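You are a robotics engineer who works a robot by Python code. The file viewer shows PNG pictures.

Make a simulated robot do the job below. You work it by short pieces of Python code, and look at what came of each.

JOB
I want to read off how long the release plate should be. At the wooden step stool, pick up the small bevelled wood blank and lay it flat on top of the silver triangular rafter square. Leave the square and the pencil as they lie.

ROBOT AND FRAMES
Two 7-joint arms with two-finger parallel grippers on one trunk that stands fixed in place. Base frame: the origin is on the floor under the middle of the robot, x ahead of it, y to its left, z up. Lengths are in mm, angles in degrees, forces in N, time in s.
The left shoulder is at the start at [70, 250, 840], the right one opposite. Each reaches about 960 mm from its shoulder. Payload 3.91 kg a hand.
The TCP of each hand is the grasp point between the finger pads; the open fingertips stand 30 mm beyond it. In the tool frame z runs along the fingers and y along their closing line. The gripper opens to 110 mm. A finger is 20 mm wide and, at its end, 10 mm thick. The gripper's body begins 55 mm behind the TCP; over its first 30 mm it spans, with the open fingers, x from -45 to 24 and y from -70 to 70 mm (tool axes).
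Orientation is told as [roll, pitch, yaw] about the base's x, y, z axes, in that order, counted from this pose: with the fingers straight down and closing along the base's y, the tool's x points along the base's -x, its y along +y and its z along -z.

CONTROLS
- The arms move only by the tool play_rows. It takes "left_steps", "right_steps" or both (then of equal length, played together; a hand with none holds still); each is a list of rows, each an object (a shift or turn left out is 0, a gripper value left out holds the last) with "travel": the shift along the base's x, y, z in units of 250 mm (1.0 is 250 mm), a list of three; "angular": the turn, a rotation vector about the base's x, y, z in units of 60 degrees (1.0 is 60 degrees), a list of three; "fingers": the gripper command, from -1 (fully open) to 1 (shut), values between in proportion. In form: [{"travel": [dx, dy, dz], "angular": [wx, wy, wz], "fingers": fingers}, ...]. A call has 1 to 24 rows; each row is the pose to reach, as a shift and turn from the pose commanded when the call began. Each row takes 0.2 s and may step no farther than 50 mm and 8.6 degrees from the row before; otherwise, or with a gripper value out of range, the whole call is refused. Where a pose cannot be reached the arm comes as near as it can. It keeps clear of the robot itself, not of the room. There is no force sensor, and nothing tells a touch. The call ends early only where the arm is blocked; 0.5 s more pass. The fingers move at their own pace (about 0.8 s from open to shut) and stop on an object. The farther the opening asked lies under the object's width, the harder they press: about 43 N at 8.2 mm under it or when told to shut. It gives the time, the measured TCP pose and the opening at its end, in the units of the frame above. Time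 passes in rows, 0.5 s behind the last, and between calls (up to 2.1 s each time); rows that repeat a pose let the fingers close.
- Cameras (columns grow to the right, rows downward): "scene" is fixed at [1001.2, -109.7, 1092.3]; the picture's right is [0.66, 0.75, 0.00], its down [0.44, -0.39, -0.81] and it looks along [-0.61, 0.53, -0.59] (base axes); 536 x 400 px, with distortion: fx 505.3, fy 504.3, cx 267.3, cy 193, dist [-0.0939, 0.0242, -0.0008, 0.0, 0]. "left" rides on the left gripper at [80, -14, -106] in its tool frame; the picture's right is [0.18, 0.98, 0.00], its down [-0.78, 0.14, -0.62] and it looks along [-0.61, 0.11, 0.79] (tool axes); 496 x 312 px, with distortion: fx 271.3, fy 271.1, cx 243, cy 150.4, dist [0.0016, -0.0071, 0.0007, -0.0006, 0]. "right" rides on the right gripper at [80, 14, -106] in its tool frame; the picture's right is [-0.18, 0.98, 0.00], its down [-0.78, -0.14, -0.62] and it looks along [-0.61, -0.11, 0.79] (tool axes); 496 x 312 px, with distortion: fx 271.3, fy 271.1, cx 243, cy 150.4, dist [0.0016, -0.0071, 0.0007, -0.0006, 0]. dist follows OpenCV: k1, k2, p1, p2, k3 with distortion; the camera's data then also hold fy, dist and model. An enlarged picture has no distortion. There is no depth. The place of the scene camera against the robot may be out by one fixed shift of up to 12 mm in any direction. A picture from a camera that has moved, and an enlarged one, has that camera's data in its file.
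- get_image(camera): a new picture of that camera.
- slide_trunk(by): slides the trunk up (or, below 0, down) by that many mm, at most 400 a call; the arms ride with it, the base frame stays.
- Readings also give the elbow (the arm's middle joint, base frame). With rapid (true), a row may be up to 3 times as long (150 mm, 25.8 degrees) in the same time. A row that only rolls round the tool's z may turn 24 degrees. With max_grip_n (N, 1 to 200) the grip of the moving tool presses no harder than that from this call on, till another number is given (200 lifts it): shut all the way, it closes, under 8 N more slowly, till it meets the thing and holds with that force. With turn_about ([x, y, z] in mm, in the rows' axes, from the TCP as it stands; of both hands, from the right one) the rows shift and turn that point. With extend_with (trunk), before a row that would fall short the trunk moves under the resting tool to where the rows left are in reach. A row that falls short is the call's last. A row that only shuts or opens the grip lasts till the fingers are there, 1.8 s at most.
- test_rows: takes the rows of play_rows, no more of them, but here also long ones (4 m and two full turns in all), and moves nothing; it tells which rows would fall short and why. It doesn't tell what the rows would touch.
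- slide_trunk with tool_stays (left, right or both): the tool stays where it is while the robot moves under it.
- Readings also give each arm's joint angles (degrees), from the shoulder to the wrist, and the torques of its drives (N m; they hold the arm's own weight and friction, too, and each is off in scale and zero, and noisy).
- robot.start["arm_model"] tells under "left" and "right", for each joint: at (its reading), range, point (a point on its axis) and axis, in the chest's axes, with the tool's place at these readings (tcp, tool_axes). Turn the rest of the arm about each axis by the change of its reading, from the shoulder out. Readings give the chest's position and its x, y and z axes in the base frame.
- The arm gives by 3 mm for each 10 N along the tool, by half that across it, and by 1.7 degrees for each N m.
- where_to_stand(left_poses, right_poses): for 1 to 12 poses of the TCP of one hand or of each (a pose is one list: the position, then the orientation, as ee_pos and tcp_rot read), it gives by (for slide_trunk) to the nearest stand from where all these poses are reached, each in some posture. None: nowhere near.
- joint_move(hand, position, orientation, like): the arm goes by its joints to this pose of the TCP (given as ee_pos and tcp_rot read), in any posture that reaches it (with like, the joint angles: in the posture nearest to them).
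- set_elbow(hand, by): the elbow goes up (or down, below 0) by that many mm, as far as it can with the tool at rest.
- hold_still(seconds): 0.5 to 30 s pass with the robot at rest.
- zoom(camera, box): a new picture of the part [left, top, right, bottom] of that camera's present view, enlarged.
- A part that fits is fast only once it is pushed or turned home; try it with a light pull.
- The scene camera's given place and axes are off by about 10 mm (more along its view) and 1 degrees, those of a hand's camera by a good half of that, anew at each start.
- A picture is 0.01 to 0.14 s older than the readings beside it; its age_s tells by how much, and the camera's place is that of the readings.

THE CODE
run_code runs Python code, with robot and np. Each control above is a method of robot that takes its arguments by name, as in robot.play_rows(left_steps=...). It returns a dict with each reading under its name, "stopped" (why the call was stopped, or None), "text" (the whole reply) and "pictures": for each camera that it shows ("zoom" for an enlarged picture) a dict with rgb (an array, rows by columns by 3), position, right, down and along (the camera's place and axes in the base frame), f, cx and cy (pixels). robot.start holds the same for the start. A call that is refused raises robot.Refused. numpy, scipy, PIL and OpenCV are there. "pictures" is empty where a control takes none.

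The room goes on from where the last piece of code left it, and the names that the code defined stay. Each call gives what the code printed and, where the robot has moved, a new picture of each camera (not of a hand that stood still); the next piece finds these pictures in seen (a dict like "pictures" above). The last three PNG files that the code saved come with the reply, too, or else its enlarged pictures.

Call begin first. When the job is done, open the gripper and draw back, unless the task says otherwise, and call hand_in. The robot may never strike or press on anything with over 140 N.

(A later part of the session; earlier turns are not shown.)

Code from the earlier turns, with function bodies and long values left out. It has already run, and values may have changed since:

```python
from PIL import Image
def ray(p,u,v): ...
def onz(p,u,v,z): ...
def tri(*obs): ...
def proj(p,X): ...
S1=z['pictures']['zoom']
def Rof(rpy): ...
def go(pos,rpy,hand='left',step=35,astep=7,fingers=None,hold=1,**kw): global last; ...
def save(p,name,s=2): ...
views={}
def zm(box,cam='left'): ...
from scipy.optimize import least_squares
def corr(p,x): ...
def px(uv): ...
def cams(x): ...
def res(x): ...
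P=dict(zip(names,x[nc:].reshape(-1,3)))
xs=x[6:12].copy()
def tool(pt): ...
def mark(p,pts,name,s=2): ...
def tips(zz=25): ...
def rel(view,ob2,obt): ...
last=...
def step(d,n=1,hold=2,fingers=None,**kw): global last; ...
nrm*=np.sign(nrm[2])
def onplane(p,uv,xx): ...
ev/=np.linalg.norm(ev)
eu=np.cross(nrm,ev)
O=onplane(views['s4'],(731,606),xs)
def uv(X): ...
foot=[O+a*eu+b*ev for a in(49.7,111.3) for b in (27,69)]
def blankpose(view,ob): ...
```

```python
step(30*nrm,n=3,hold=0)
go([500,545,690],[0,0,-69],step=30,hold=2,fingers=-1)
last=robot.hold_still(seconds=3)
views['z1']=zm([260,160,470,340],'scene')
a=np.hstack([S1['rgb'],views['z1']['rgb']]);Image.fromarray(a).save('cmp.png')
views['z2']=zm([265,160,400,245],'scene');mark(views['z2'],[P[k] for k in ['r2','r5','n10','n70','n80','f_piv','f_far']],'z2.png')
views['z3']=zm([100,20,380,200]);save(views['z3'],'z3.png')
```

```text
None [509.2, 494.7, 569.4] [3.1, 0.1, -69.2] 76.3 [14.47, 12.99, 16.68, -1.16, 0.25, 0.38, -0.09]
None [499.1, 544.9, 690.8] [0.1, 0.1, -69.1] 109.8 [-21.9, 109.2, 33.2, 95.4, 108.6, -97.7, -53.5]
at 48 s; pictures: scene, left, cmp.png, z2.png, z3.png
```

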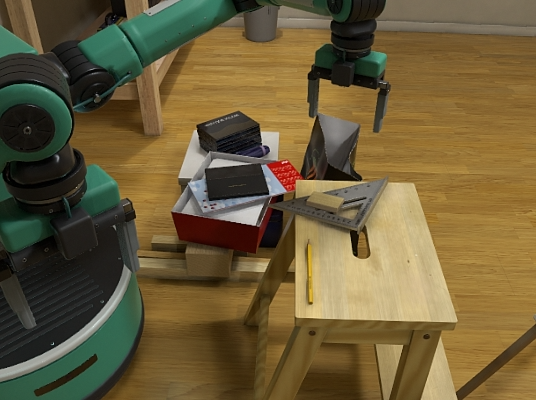

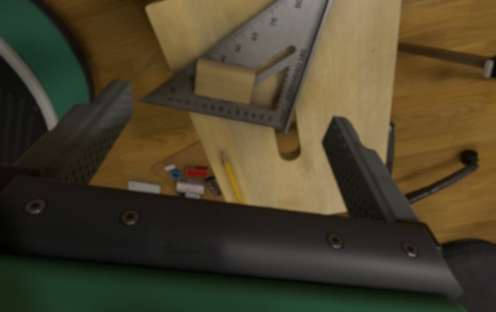

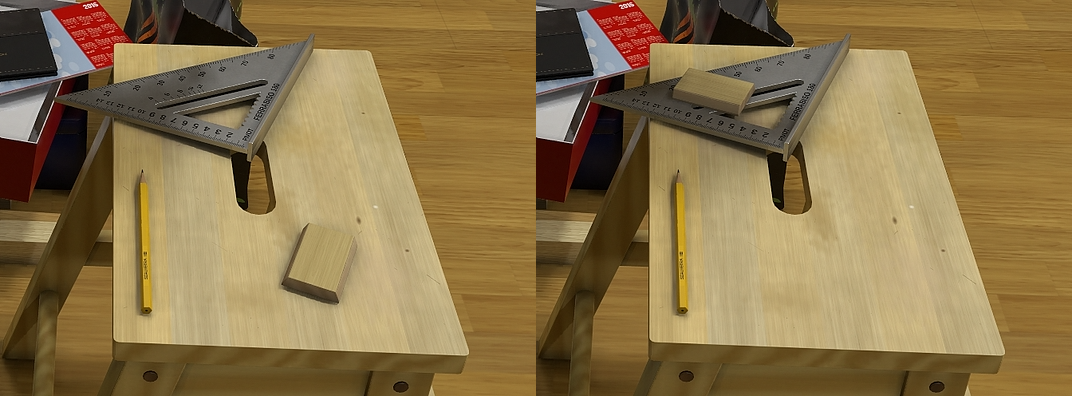

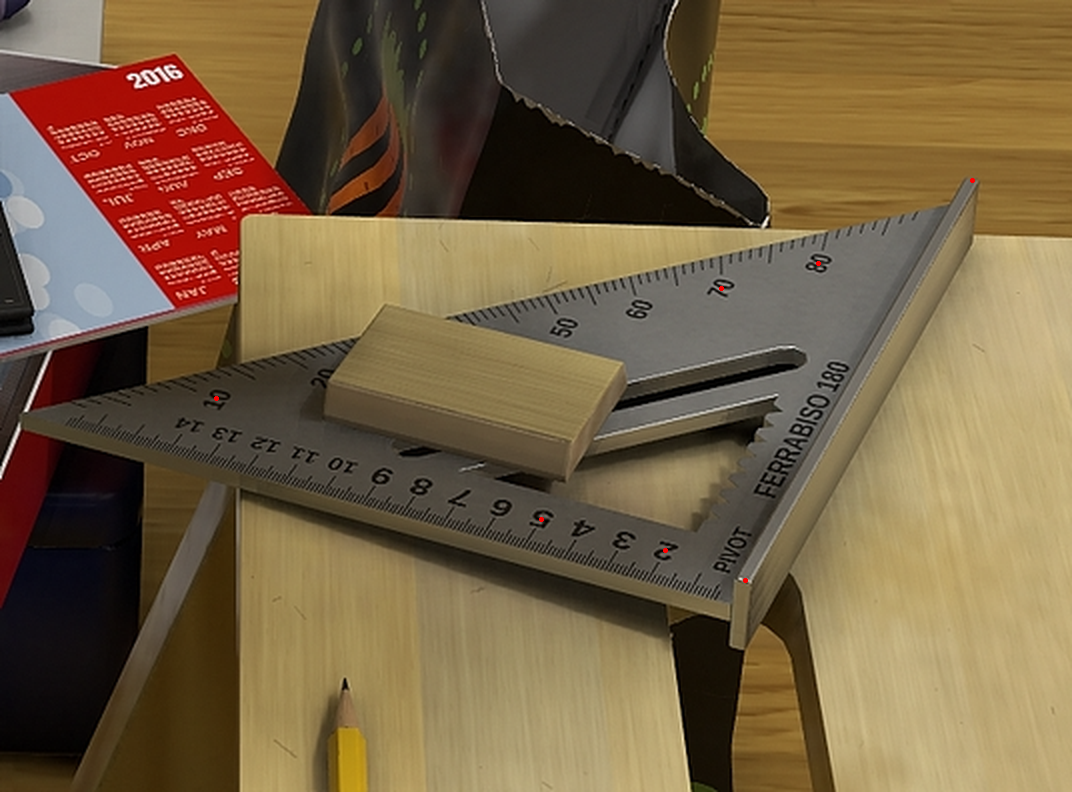

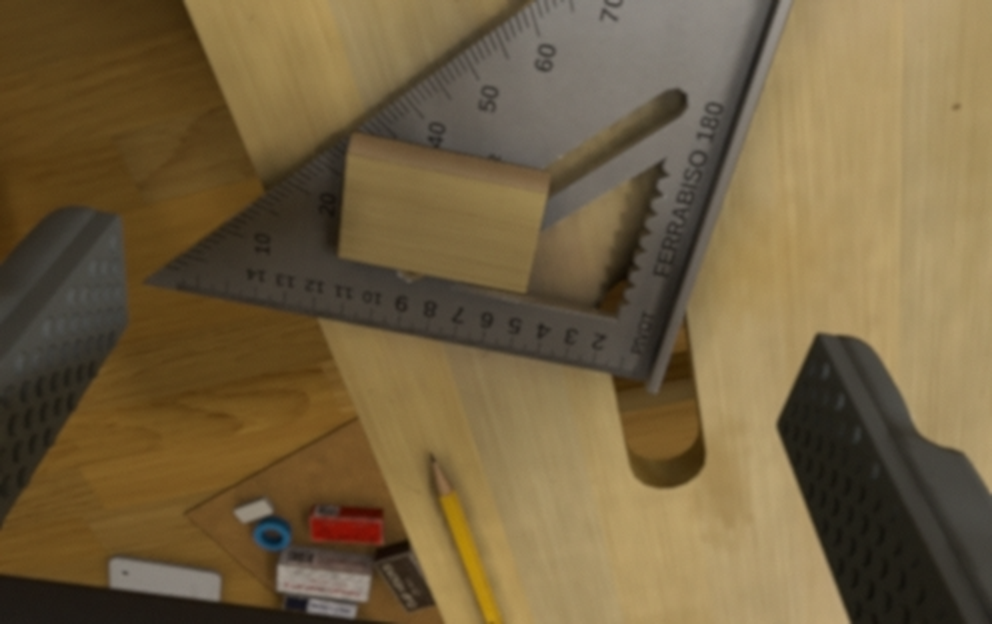

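Request:
hand_in()

```text
Handed in.
```

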